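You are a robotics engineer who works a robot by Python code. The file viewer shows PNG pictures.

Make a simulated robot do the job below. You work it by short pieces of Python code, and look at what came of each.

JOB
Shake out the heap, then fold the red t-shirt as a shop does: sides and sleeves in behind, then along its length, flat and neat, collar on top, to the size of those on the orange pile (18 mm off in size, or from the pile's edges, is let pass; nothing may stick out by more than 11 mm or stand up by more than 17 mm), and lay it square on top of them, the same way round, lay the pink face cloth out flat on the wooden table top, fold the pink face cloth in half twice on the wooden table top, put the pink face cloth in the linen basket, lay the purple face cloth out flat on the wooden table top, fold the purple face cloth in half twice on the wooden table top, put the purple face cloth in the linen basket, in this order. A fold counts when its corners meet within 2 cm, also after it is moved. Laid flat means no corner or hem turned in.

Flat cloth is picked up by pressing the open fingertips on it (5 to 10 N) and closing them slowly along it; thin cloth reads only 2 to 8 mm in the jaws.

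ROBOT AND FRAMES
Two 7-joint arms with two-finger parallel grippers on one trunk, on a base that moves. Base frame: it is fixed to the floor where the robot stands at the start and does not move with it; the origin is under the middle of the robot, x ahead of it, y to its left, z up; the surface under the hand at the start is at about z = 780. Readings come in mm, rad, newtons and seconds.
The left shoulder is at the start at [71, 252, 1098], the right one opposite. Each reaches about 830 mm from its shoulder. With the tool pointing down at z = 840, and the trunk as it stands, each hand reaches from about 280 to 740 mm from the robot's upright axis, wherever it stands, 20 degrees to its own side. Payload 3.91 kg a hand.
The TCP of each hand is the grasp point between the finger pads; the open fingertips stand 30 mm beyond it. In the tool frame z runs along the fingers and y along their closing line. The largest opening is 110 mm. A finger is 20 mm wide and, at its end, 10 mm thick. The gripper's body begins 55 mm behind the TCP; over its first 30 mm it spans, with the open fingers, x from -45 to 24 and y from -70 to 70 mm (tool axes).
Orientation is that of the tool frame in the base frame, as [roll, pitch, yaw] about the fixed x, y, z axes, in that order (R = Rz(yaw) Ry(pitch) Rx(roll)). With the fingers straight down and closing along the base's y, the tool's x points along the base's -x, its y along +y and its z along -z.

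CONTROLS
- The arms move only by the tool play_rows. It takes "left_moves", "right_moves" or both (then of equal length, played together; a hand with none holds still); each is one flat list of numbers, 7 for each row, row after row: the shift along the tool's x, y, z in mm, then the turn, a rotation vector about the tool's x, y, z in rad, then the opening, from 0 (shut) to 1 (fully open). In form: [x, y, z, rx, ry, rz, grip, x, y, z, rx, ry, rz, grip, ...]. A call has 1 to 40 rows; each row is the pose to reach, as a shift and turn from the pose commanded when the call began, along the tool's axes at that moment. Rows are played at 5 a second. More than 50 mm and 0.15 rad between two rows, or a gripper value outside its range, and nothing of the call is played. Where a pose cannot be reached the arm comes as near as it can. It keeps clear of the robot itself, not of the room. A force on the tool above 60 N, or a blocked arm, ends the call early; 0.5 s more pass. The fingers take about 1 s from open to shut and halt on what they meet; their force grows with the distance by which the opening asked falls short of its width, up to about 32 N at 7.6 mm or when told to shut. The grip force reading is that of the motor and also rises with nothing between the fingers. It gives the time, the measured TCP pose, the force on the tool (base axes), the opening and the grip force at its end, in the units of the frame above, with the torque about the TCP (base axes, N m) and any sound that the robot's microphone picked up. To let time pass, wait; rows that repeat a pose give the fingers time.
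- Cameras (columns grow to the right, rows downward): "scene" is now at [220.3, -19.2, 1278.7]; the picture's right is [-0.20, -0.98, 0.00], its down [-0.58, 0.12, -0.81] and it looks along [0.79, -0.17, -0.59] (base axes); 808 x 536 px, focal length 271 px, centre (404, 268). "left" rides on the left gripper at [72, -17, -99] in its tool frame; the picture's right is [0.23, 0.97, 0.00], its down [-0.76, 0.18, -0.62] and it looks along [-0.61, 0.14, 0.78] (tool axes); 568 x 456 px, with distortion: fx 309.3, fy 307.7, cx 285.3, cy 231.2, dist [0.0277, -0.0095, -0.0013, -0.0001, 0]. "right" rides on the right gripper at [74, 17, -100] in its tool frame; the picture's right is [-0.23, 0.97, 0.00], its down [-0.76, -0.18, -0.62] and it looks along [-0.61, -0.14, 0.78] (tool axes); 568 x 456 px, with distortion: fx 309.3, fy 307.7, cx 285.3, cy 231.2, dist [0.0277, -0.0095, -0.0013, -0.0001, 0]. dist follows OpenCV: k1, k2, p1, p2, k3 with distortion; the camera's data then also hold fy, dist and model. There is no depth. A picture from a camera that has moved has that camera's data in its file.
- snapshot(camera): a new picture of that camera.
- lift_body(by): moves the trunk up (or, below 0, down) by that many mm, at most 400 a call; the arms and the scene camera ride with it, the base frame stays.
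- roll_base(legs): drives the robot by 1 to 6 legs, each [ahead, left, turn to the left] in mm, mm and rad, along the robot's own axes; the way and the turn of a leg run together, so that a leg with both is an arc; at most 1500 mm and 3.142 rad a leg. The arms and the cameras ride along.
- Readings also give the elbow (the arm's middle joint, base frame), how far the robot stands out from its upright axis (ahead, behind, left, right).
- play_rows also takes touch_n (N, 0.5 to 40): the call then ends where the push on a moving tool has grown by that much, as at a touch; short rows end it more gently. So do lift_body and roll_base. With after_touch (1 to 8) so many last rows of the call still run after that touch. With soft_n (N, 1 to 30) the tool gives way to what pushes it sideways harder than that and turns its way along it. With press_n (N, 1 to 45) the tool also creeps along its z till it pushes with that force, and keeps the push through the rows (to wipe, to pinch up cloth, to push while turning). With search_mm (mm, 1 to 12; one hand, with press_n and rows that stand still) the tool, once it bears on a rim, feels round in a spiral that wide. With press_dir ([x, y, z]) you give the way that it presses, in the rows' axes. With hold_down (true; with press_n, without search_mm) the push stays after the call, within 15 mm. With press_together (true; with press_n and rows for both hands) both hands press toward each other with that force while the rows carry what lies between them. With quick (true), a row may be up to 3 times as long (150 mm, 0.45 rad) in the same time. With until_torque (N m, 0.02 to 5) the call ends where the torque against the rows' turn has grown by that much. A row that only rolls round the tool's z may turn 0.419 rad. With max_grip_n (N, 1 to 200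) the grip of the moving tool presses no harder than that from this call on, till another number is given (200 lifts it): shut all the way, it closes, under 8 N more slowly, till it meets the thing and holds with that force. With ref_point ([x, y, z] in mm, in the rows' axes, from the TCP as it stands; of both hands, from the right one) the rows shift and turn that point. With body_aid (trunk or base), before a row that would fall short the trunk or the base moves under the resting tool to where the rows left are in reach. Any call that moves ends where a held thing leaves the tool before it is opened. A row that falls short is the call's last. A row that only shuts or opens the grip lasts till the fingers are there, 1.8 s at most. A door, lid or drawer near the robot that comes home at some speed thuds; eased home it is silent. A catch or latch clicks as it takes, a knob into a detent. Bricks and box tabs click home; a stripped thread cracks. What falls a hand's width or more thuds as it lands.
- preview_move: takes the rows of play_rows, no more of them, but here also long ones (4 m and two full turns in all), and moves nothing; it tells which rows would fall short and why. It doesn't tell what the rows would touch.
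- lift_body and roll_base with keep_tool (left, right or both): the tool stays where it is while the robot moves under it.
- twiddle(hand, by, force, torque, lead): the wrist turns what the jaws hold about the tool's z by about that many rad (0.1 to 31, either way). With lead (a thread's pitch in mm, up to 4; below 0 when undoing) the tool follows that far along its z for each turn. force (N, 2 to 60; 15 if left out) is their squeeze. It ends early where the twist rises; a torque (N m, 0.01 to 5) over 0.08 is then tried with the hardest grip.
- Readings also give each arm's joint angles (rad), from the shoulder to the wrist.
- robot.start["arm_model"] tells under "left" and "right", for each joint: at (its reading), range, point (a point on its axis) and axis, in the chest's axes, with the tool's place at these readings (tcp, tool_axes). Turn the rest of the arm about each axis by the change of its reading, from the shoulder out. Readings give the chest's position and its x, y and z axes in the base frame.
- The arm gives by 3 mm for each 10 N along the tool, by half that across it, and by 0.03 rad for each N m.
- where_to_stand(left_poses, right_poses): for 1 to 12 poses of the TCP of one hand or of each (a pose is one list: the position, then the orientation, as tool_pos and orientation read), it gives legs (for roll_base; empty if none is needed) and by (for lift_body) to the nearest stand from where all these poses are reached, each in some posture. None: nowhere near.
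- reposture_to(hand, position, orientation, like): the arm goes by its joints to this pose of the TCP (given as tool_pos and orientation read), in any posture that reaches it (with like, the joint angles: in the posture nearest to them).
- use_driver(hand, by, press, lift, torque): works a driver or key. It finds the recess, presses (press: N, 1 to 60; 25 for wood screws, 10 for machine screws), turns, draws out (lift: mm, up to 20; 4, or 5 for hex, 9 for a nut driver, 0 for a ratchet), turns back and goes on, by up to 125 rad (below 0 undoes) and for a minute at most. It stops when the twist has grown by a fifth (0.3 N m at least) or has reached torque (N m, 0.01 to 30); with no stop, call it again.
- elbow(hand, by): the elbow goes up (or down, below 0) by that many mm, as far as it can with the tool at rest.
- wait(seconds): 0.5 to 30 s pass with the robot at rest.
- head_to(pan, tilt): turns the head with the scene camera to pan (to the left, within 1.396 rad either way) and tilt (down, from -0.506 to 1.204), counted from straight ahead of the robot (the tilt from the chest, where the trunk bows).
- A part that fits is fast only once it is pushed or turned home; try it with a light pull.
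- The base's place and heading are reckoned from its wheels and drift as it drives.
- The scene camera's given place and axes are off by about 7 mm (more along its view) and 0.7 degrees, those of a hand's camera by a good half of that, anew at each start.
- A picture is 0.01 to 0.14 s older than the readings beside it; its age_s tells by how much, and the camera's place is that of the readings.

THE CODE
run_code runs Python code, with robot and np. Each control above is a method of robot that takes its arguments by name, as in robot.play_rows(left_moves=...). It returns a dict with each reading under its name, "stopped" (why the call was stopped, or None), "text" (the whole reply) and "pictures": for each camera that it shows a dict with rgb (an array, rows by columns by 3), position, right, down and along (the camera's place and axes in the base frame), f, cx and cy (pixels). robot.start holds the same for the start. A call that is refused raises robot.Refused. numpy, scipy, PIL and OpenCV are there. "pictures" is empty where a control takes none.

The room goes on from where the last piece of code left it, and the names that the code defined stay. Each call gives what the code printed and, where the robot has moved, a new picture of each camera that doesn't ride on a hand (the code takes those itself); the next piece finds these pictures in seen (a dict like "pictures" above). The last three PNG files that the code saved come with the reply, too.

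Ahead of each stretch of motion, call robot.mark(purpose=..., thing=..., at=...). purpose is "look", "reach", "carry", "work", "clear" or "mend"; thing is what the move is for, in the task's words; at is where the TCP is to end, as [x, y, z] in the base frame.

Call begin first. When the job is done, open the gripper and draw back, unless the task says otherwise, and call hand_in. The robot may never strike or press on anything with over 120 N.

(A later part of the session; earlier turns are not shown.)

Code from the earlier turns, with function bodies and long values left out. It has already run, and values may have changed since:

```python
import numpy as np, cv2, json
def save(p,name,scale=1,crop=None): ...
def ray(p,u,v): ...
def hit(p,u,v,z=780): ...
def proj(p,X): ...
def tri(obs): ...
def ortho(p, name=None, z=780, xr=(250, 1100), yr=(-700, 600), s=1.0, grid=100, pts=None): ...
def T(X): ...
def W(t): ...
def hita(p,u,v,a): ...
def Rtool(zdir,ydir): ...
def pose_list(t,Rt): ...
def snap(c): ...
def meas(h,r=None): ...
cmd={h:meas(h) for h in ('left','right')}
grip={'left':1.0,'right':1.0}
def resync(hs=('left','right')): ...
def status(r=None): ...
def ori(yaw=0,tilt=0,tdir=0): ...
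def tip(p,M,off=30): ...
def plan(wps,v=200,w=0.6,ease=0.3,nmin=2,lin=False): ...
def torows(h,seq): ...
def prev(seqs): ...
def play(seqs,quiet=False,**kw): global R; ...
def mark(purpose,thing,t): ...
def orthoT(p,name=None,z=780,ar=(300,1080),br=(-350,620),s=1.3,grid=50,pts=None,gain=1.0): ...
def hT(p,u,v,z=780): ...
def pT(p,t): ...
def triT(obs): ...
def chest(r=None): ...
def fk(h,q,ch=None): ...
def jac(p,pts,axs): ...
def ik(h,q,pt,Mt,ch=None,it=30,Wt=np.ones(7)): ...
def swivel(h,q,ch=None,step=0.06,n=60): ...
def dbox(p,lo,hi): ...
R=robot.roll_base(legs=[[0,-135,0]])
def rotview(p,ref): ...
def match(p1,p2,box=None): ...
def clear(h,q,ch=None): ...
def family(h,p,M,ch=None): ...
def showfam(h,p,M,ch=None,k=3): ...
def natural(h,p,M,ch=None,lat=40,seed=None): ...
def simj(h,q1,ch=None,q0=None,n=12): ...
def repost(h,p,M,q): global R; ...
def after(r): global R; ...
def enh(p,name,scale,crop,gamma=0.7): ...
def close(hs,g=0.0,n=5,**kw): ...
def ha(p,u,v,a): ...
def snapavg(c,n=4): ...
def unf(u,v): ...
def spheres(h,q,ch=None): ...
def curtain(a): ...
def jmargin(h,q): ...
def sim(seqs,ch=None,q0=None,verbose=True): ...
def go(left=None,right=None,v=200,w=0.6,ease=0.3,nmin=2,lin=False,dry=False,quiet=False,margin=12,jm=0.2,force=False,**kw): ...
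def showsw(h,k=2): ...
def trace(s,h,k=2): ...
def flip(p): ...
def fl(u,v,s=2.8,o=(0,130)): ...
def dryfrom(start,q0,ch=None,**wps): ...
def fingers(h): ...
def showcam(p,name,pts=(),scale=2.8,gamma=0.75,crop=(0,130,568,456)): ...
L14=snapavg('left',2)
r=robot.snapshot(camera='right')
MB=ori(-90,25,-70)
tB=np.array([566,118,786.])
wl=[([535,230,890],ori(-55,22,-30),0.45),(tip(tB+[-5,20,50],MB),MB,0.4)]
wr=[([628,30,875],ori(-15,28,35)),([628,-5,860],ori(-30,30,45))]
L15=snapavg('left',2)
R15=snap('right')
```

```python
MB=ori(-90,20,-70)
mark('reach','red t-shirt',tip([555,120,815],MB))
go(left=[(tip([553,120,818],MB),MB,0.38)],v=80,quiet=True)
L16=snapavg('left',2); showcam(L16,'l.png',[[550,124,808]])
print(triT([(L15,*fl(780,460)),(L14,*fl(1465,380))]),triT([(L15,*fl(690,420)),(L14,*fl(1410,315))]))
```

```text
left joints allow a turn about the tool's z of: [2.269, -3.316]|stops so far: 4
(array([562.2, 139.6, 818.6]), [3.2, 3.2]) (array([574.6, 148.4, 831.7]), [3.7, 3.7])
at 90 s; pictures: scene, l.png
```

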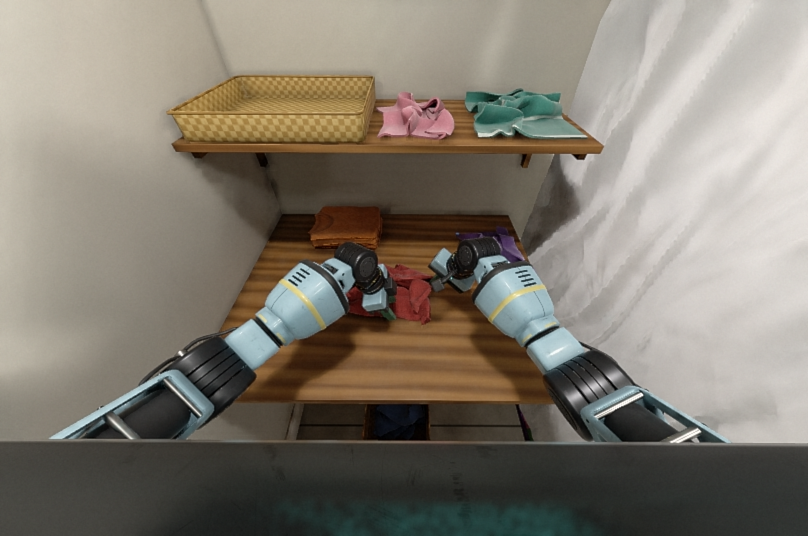

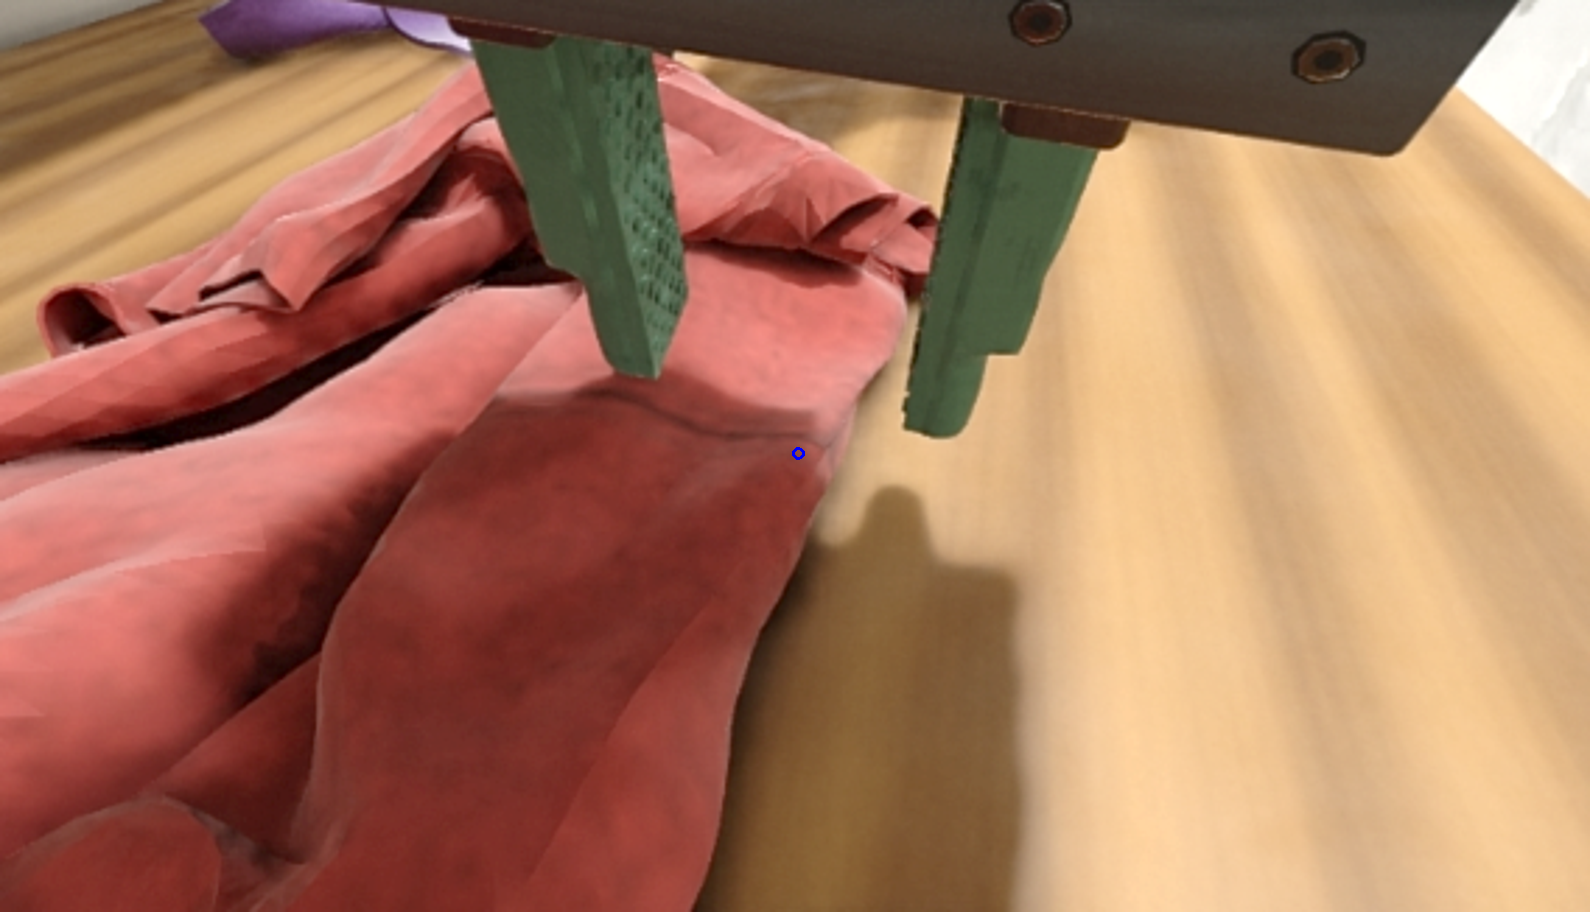

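```python
X,e=triT([(L15,*fl(878,464)),(L16,*fl(828,445))]); print(X,e, triT([(L15,*fl(780,460)),(L16,*fl(725,435))]))
tB=np.array([552,np.clip(X[1],105,125)-4,787.])
mark('reach','red t-shirt',tip(tB,MB))
go(left=[(tip(tB,MB),MB,0.38)],v=25,ease=0.01,touch_n=3,quiet=True)
print(cmd['left'][0]+cmd['left'][1][:,2]*30)
L17=snap('left'); showcam(L17,'c1.png')
mark('work','red t-shirt',tip(tB,MB))
close(['left'],n=4,quiet=True)
wl=[([550,150,870],ori(-90,25,-50)),([550,230,950],ori(-90,35,-20))]
wr=[([615,-10,895],ori(-45,32,35)),([580,-10,950],ori(-70,38,15))]
mark('work','red t-shirt',wl[-1][0])
go(left=wl,right=wr,v=150)
L18=snap('left'); showcam(L18,'l.png'); S18=snap('scene'); save(S18,'s.png',4,(250,150,560,380))
```

```text
[546.4 120.3 807.7] [1.1, 1.1] (array([570.2, 107.6, 794.4]), [1.4, 1.4])
left joints allow a turn about the tool's z of: [2.269, -3.316]|stops so far: 4
[552.  116.3 787. ]
left joints allow a turn about the tool's z of: [2.269, -3.316]|stops so far: 4
  sim left ikerr 0.2 jm 0.54 j2 {'wall': (37, 'elbow')} q [ 0.87  0.49 -0.83  1.79  0.55 -1.35 -0.7 ] elb [ 241.  483. 1029.]
  sim right ikerr 0.2 jm 0.49 j2 {} q [ 0.68  0.09 -0.45  1.67  0.17 -1.44  1.72] elb [ 220. -175.  973.]
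  arm-arm 89
left joints allow a turn about the tool's z of: [3.491, -2.793]|right joints allow a turn about the tool's z of: [1.047, -6.283]|stops so far: 4
t 96.4 stopped None
  left [550.3 229.7 950.9] z [ 0.54 -0.19 -0.82] y [0.84 0.06 0.54] w 2.2 gf 31.9 F [ 0.5 -1.  -0.6] elb [ 241.  482. 1029.] q [ 0.87  0.49 -0.83  1.79  0.55 -1.36 -0.7 ]
  right [580.4 -10.4 949.5] z [ 0.59  0.16 -0.79] y [0.74 0.29 0.61] w 2.8 gf 5.0 F [-0.   0.1 -0.6] elb [ 220. -176.  974.] q [ 0.68  0.1  -0.45  1.67  0.17 -1.44  1.72]
at 97 s; pictures: scene, c1.png, l.png, s.png
```

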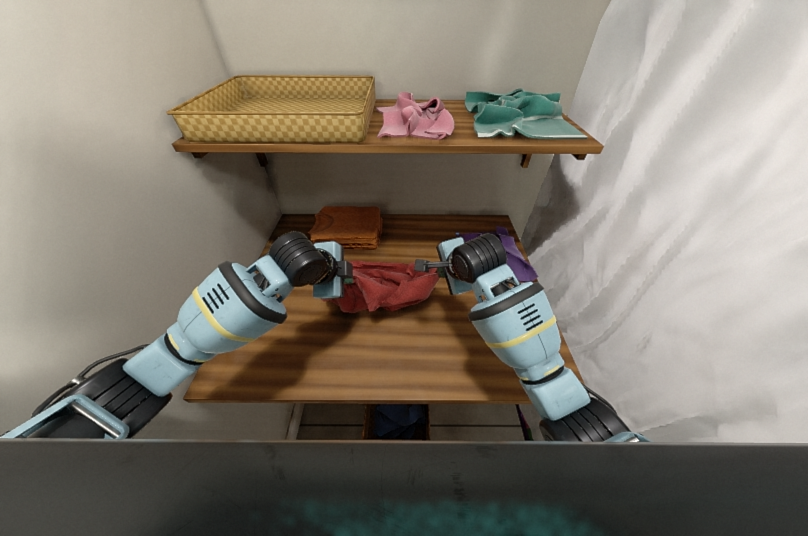

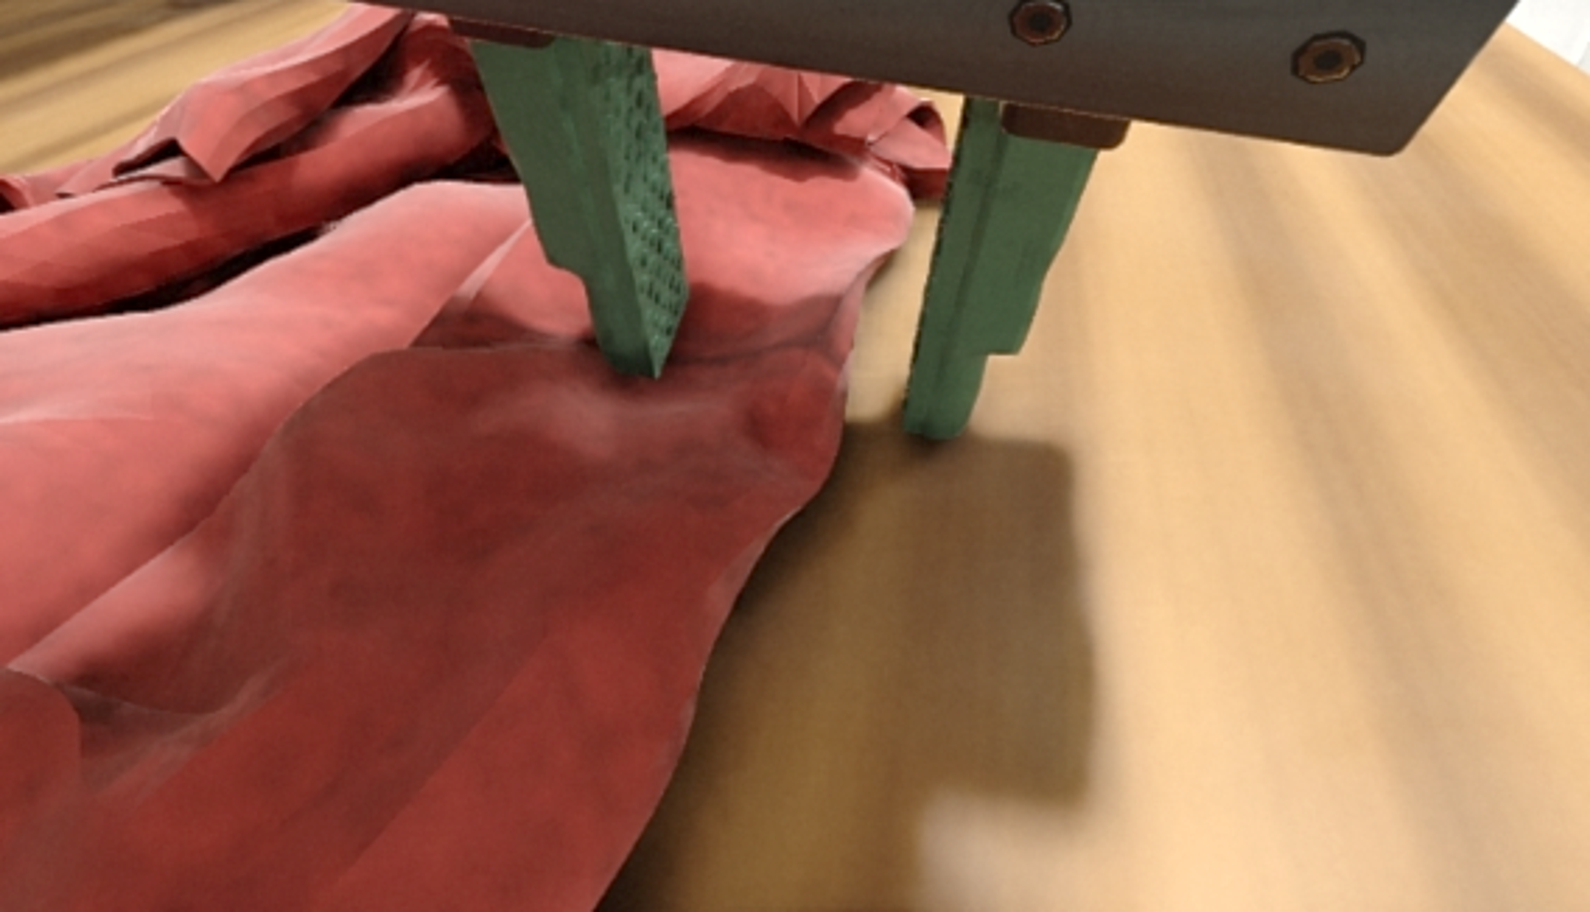

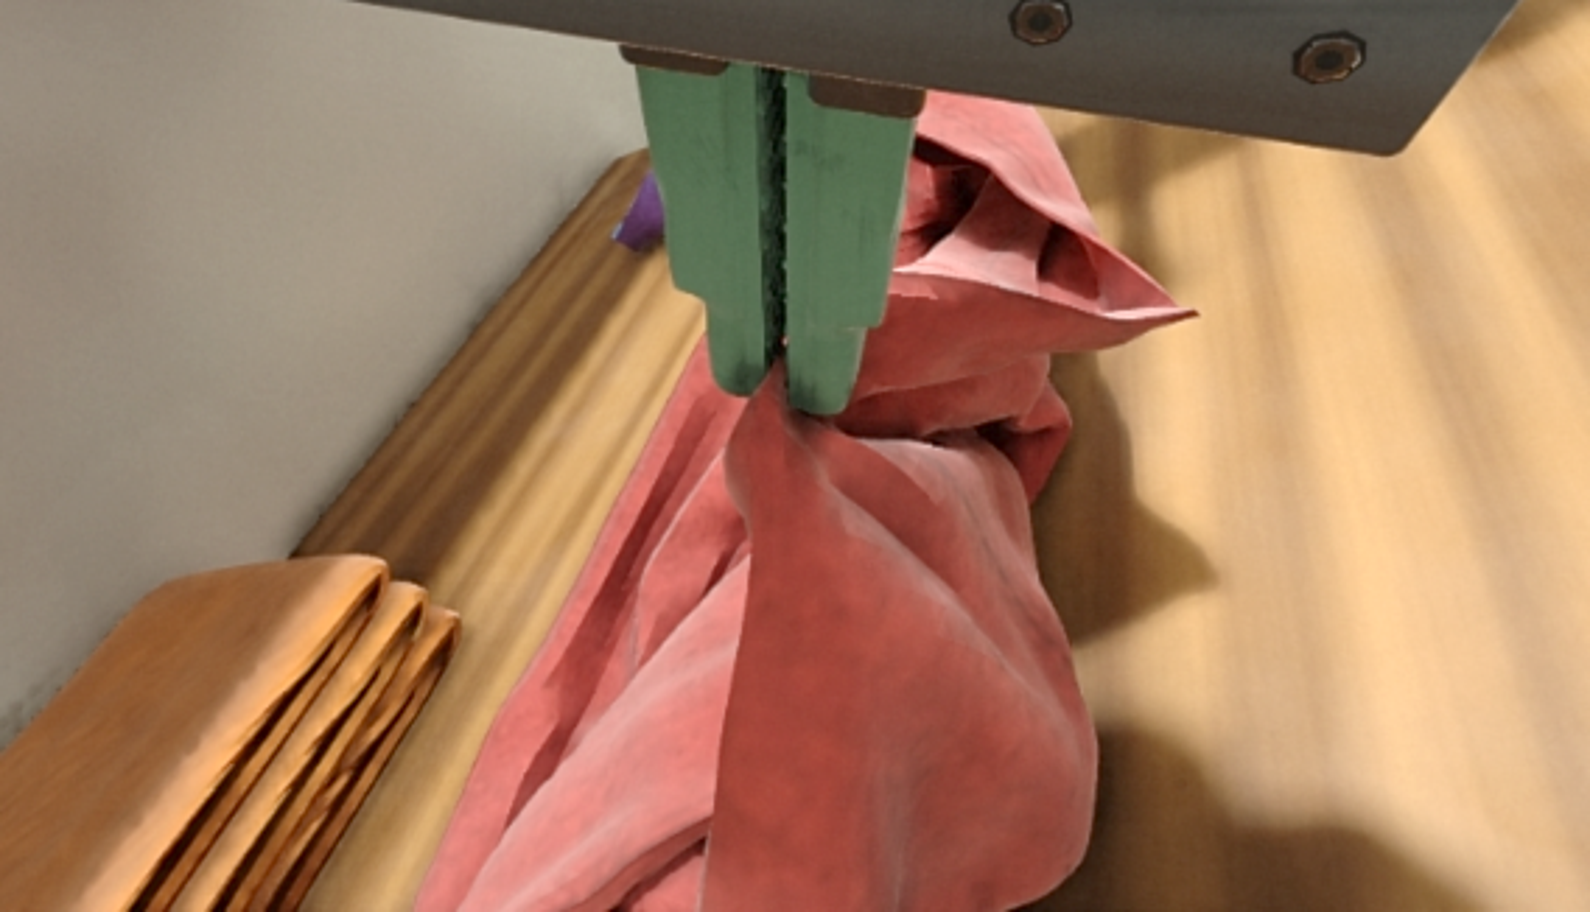

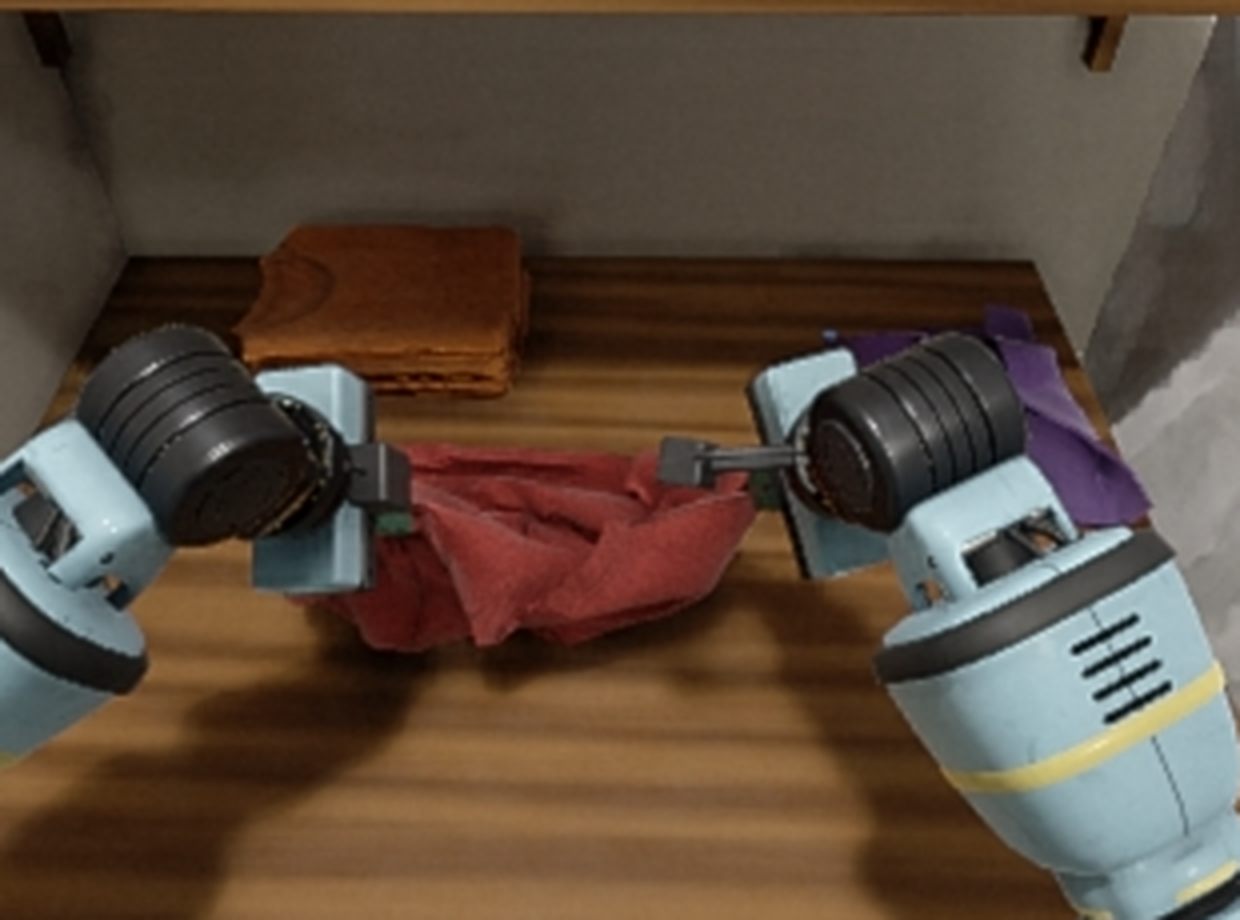

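```python
wl=[([545,235,1100],ori(-90,55,-8)),([540,235,1270],ori(-90,75,0))]
wr=[([555,-25,1100],ori(-85,55,8)),([540,-35,1270],ori(-90,75,0))]
s=go(left=wl,right=wr,dry=True); trace(s,'left'); trace(s,'right')
```

```text
sim left ikerr 0.2 jm 0.31 j6 {'wall': (25, 'elbow')} q [ 1.28  0.46 -0.8   2.18  0.16 -1.7  -0.66] elb [ 315.  476. 1130.]
  sim right ikerr 0.2 jm 0.3 j6 {} q [ 0.98  0.02 -0.43  2.17 -0.19 -1.7   1.94] elb [ 293. -150. 1040.]
  arm-arm 126
10 rows: every row is in reach
0 [550. 231. 963.] [ 0.87  0.5  -0.82  1.83  0.53 -1.37 -0.69] [ 241.  485. 1031.]
2 [ 547.  234. 1034.] [ 0.92  0.52 -0.81  1.99  0.41 -1.44 -0.63] [ 249.  494. 1045.]
4 [ 545.  235. 1109.] [ 1.    0.52 -0.8   2.11  0.31 -1.53 -0.6 ] [ 265.  494. 1063.]
6 [ 542.  235. 1185.] [ 1.12  0.5  -0.8   2.16  0.23 -1.62 -0.62] [ 289.  486. 1091.]
8 [ 540.  235. 1257.] [ 1.25  0.47 -0.8   2.18  0.17 -1.69 -0.65] [ 311.  477. 1124.]
0 [577. -11. 963.] [ 0.68  0.1  -0.45  1.72  0.15 -1.46  1.75] [ 219. -176.  973.]
2 [ 564.  -19. 1034.] [ 0.68  0.08 -0.41  1.92  0.08 -1.53  1.85] [ 219. -174.  973.]
4 [ 554.  -26. 1109.] [ 0.73  0.05 -0.4   2.06 -0.02 -1.61  1.93] [ 233. -163.  982.]
6 [ 546.  -31. 1185.] [ 0.83  0.04 -0.41  2.14 -0.1  -1.67  1.94] [ 259. -158. 1004.]
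8 [ 541.  -35. 1257.] [ 0.96  0.02 -0.43  2.17 -0.18 -1.7   1.94] [ 288. -152. 1034.]
at 97 s; pictures: scene
```

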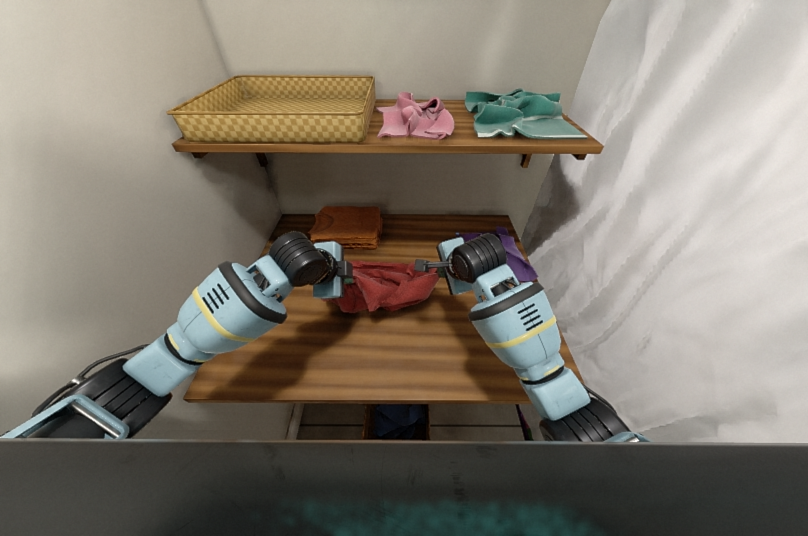

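```python
def elb(h,by):
    global R
    R=robot.elbow(hand=h,by=by); print('elbow',h,T(R[h+'_elbow']).round(),np.array(R[h+'_joint angles']),R['stopped'])
mark('work','red t-shirt',wl[-1][0])
elb('left',-55)
go(left=wl,right=wr)
S19=snapavg('scene',2); save(S19,'s.png',2.5,(150,0,660,420))
```

```text
elbow left [209. 413. 976.] [ 0.67  0.24 -0.49  1.79  0.35 -1.5  -1.  ] None
  sim left ikerr 0.2 jm 0.29 j6 {} q [ 1.08  0.23 -0.55  2.18 -0.03 -1.72 -0.98] elb [ 305.  407. 1068.]
  sim right ikerr 0.2 jm 0.3 j6 {} q [ 0.98  0.02 -0.43  2.17 -0.19 -1.7   1.94] elb [ 293. -150. 1040.]
  arm-arm 126
left joints allow a turn about the tool's z of: [3.665, -1.396]|right joints allow a turn about the tool's z of: [0.698, -6.283]|stops so far: 4
t 100.8 stopped None
  left [ 540.   234.4 1269.9] z [ 0.97 -0.   -0.26] y [0.26 0.   0.97] w 2.2 gf 31.9 F [ 0.6 -2.2 -1.7] elb [ 304.  405. 1067.] q [ 1.07  0.22 -0.55  2.18 -0.03 -1.71 -0.99]
  right [ 539.8  -35.6 1270.2] z [ 0.97 -0.   -0.26] y [ 0.26 -0.    0.97] w 2.8 gf 5.3 F [-0.1 -0.  -1.5] elb [ 294. -152. 1041.] q [ 0.98  0.02 -0.43  2.17 -0.19 -1.71  1.94]
at 101 s; pictures: scene, s.png
```

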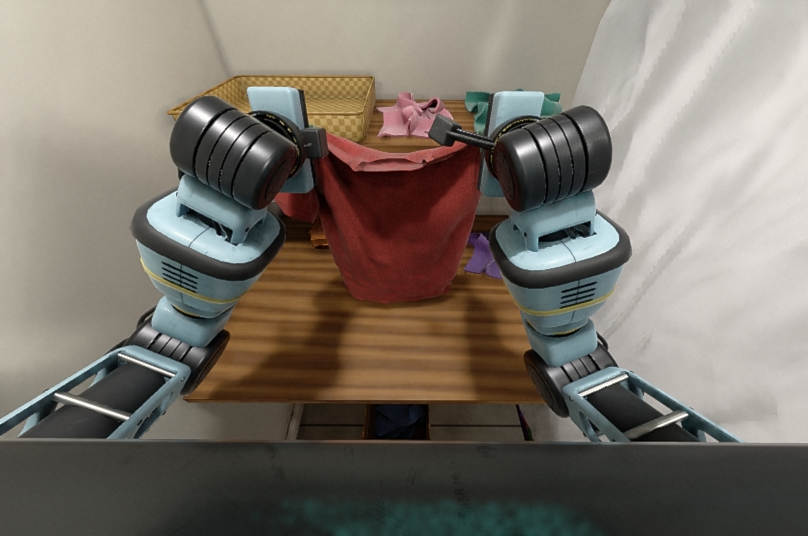

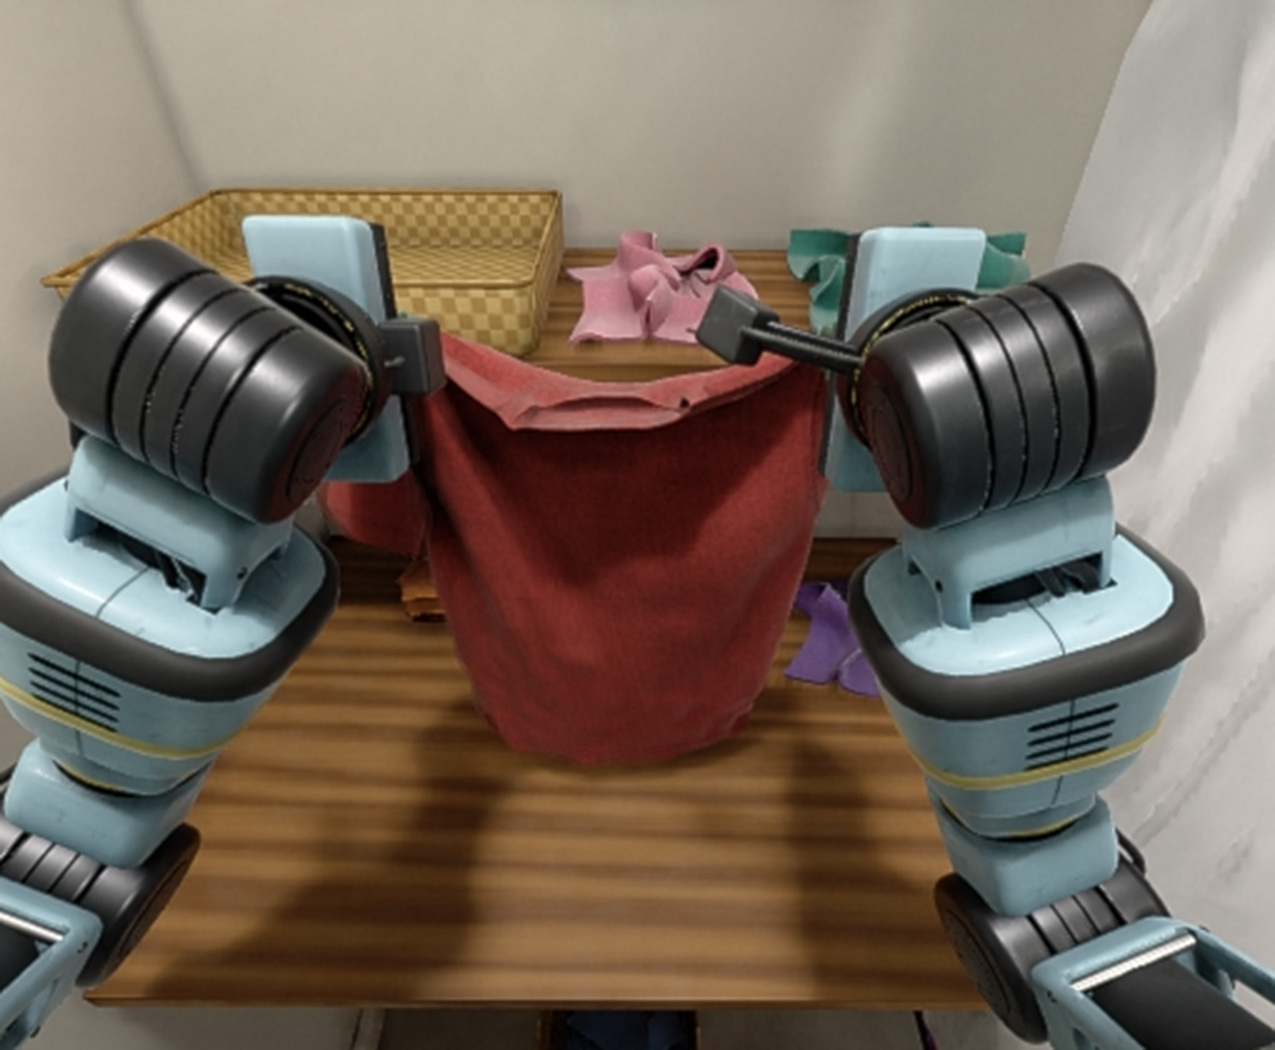

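```python
enh(S19,'c1.png',8,(315,120,490,200),0.8)
L19=snapavg('left',2); R19=snapavg('right',2)
showcam(L19,'l.png'); showcam(R19,'r.png')
for n,(u,v) in dict(hl=(510,748),hr=(748,725),hm=(630,765),nl=(510,428),nr=(685,403)).items(): print(n,ha(S19,150+u/2.5,v/2.5,565).round())
```

```text
hl [565. 226. 864.]
hr [565. -18. 902.]
hm [565. 101. 834.]
nl [ 565.  179. 1215.]
nr [ 565.   63. 1232.]
at 103 s; pictures: c1.png, l.png, r.png
```

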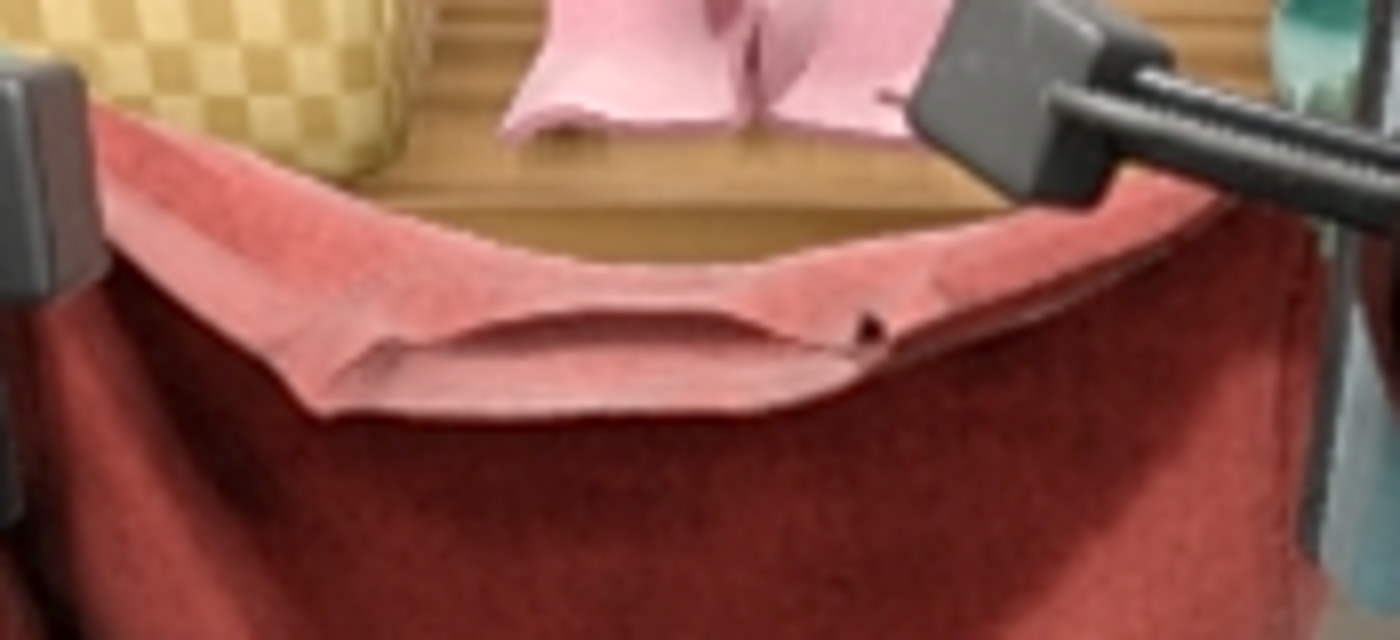

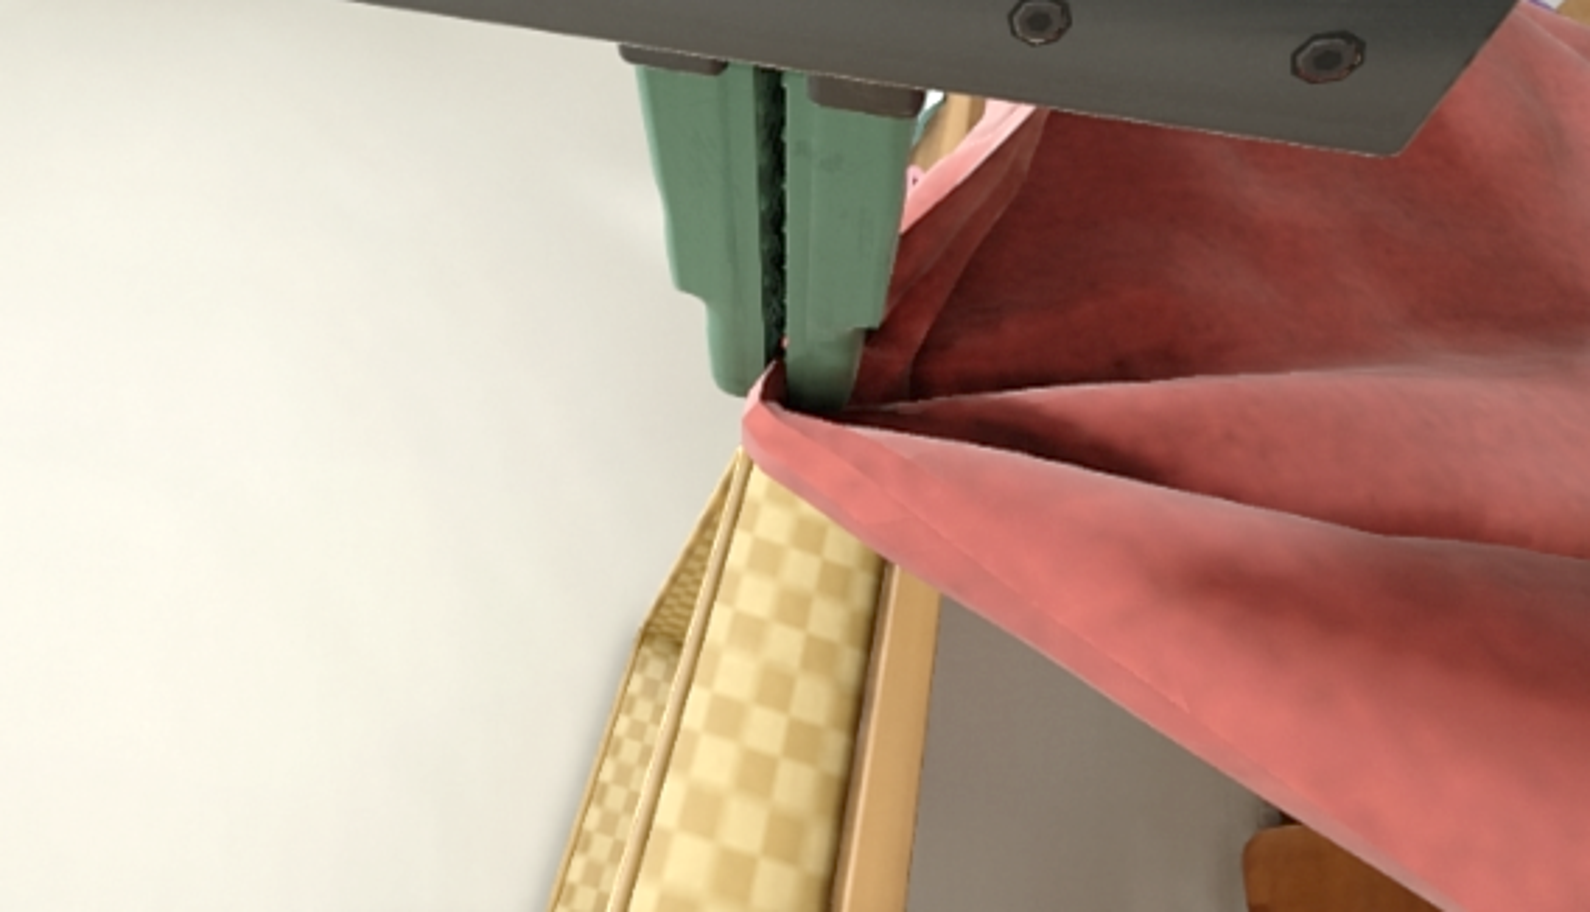

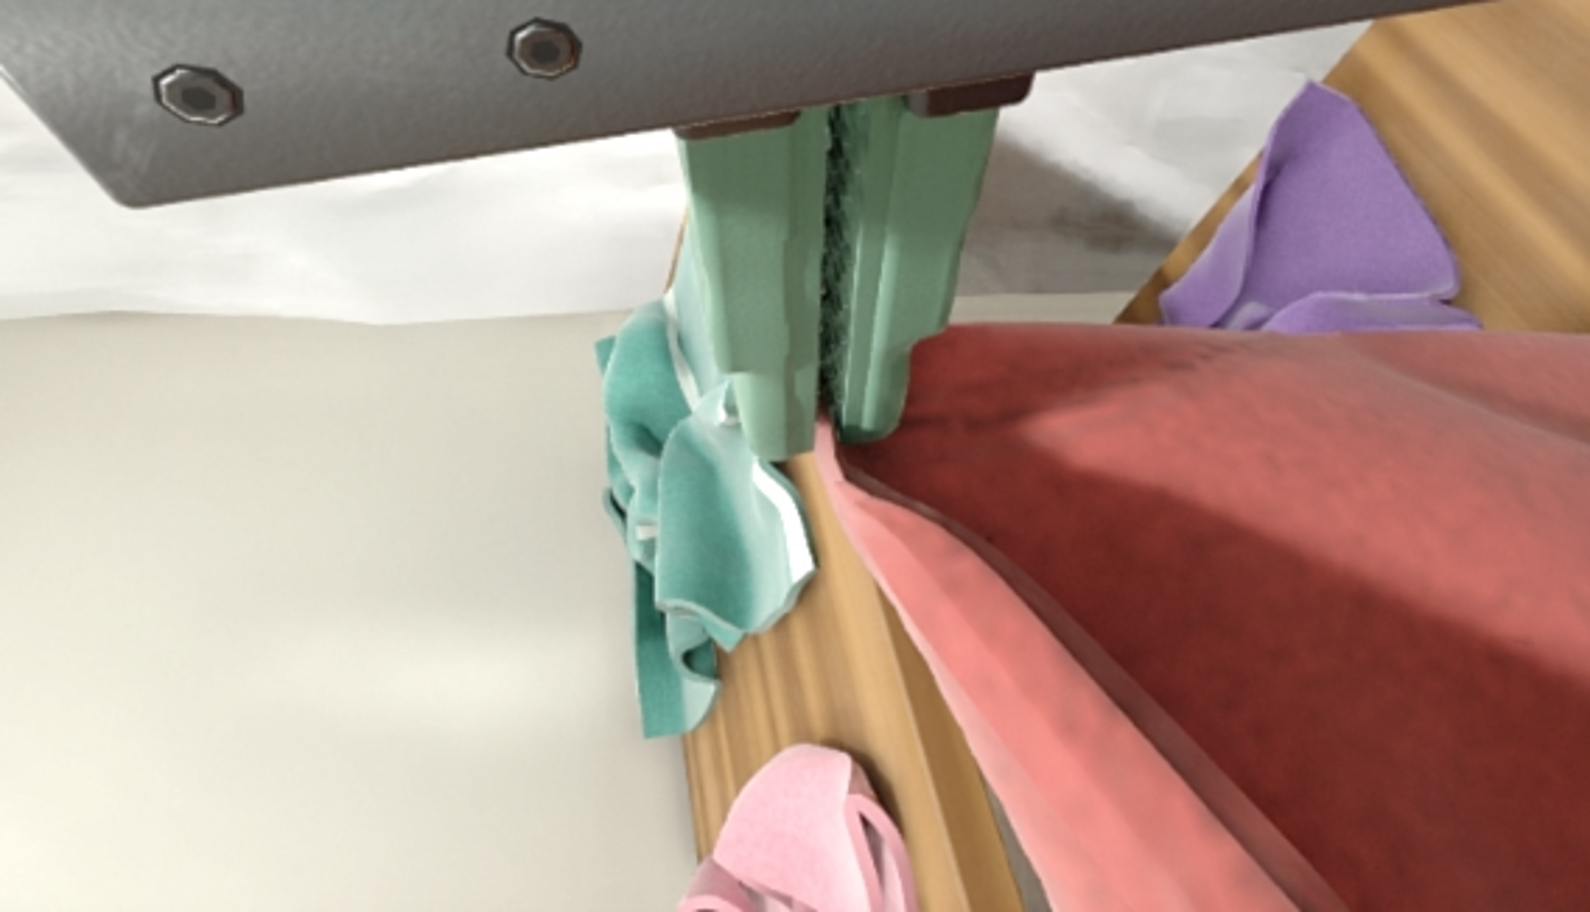

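```python
M75=ori(-90,75,0)
mark('work','red t-shirt',[540,242,1290])
go(left=[([540,243,1290],M75)],right=[([540,-46,1290],M75)],v=60,quiet=True); status()
mark('work','red t-shirt',[300,285,1290])
after(robot.roll_base(legs=[[-250,45,0]]))
S20=snap('scene'); save(S20,'s.png',2.5,(150,0,660,420))
```

```text
left joints allow a turn about the tool's z of: [3.665, -1.396]|right joints allow a turn about the tool's z of: [0.698, -6.283]|stops so far: 4
t 104.5 stopped None
  left [ 540.2  242.4 1289.8] z [ 0.97 -0.   -0.26] y [ 0.26 -0.    0.97] w 2.2 gf 32.3 F [ 0.5 -2.7 -1.4] elb [ 313.  406. 1081.] q [ 1.12  0.22 -0.52  2.17  0.01 -1.75 -1.01]
  right [ 540.   -46.9 1290.3] z [ 0.97  0.   -0.26] y [ 0.26 -0.    0.97] w 2.8 gf 4.8 F [-0.3  0.1 -1.6] elb [ 304. -152. 1055.] q [ 1.03  0.02 -0.39  2.17 -0.15 -1.74  1.91]
t 106.8 stopped None
  left [ 286.6  288.4 1290.6] z [ 0.97  0.01 -0.26] y [0.26 0.   0.97] w 2.2 gf 32.2 F [ 0.3 -2.5 -1.2] elb [  58.  449. 1081.] q [ 1.12  0.22 -0.52  2.17  0.01 -1.75 -1.01]
  right [ 289.6   -0.5 1290.6] z [ 0.97  0.01 -0.26] y [0.26 0.   0.97] w 2.8 gf 4.8 F [-0.3  0.1 -1.4] elb [  56. -109. 1055.] q [ 1.03  0.02 -0.39  2.17 -0.15 -1.74  1.91]
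base [-227.94  135.55] 0.015 [560.0, 280.0, 380.0, 310.0] chest [-238.87  133.81 1254.1 ] [ 0.99  0.02 -0.17] [-503.0, 11.0]
at 107 s; pictures: scene, s.png
```

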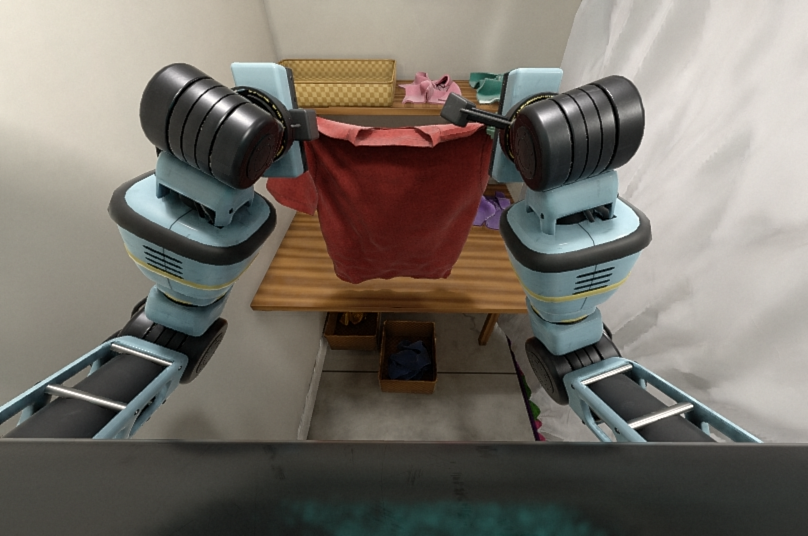

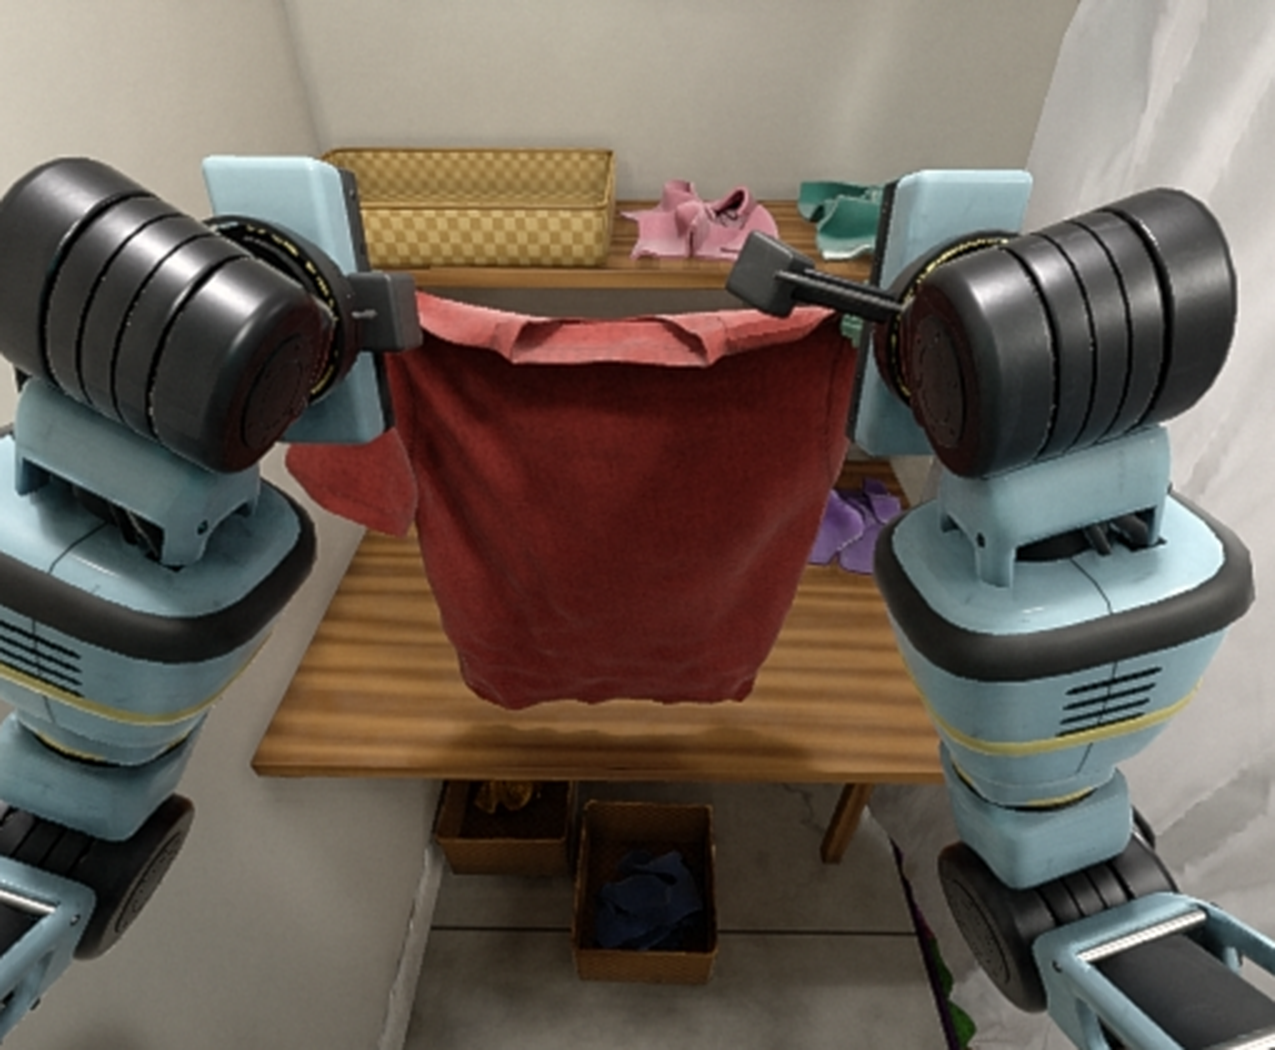

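```python
enh(snapavg('scene',3),'c1.png',8,(315,305,450,400),0.7)
def offs(seq,hs=('left','right')):
    return {h:[(cmd[h][0]+np.array(d,float),cmd[h][1],grip[h]) for d in seq] for h in hs}
s=offs([[15,0,40],[45,0,-50],[-15,0,30],[45,0,-60],[-10,0,20],[0,0,-20],[0,0,-20]])
print(sim(s)[0::2],prev(s))
mark('work','red t-shirt',cmd['left'][0]+[0,0,-20])
play(s,quick=True)
S21=snap('scene'); save(S21,'s.png',2.5,(150,0,660,420)); R21=snap('right'); showcam(R21,'r.png')
```

```text
sim left ikerr 0.0 jm 0.16 j6 {'wall': (63, 'elbow')} q [ 1.06  0.23 -0.53  2.19 -0.02 -1.71 -1.  ] elb [  47.  452. 1065.]
  sim right ikerr 0.0 jm 0.16 j6 {} q [ 0.97  0.03 -0.4   2.19 -0.17 -1.7   1.91] elb [  43. -112. 1038.]
  arm-arm 145
(np.float64(63.781776155421426), 0.1621538576565591) every row is in reach
left joints allow a turn about the tool's z of: [3.665, -1.396]|right joints allow a turn about the tool's z of: [0.698, -6.283]|stops so far: 4
t 112.7 stopped None
  left [ 288.2  288.9 1269.7] z [ 0.97  0.01 -0.26] y [0.26 0.   0.97] w 2.2 gf 32.1 F [ 0.8 -2.3 -0.8] elb [  48.  455. 1066.] q [ 1.07  0.24 -0.53  2.18 -0.01 -1.71 -0.99]
  right [ 290.9   -0.9 1269.7] z [ 0.96  0.01 -0.26] y [0.26 0.   0.97] w 2.8 gf 4.8 F [ 0.   0.2 -1.2] elb [  44. -112. 1038.] q [ 0.97  0.03 -0.4   2.18 -0.17 -1.7   1.92]
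at 114 s; pictures: scene, c1.png, s.png, r.png
```

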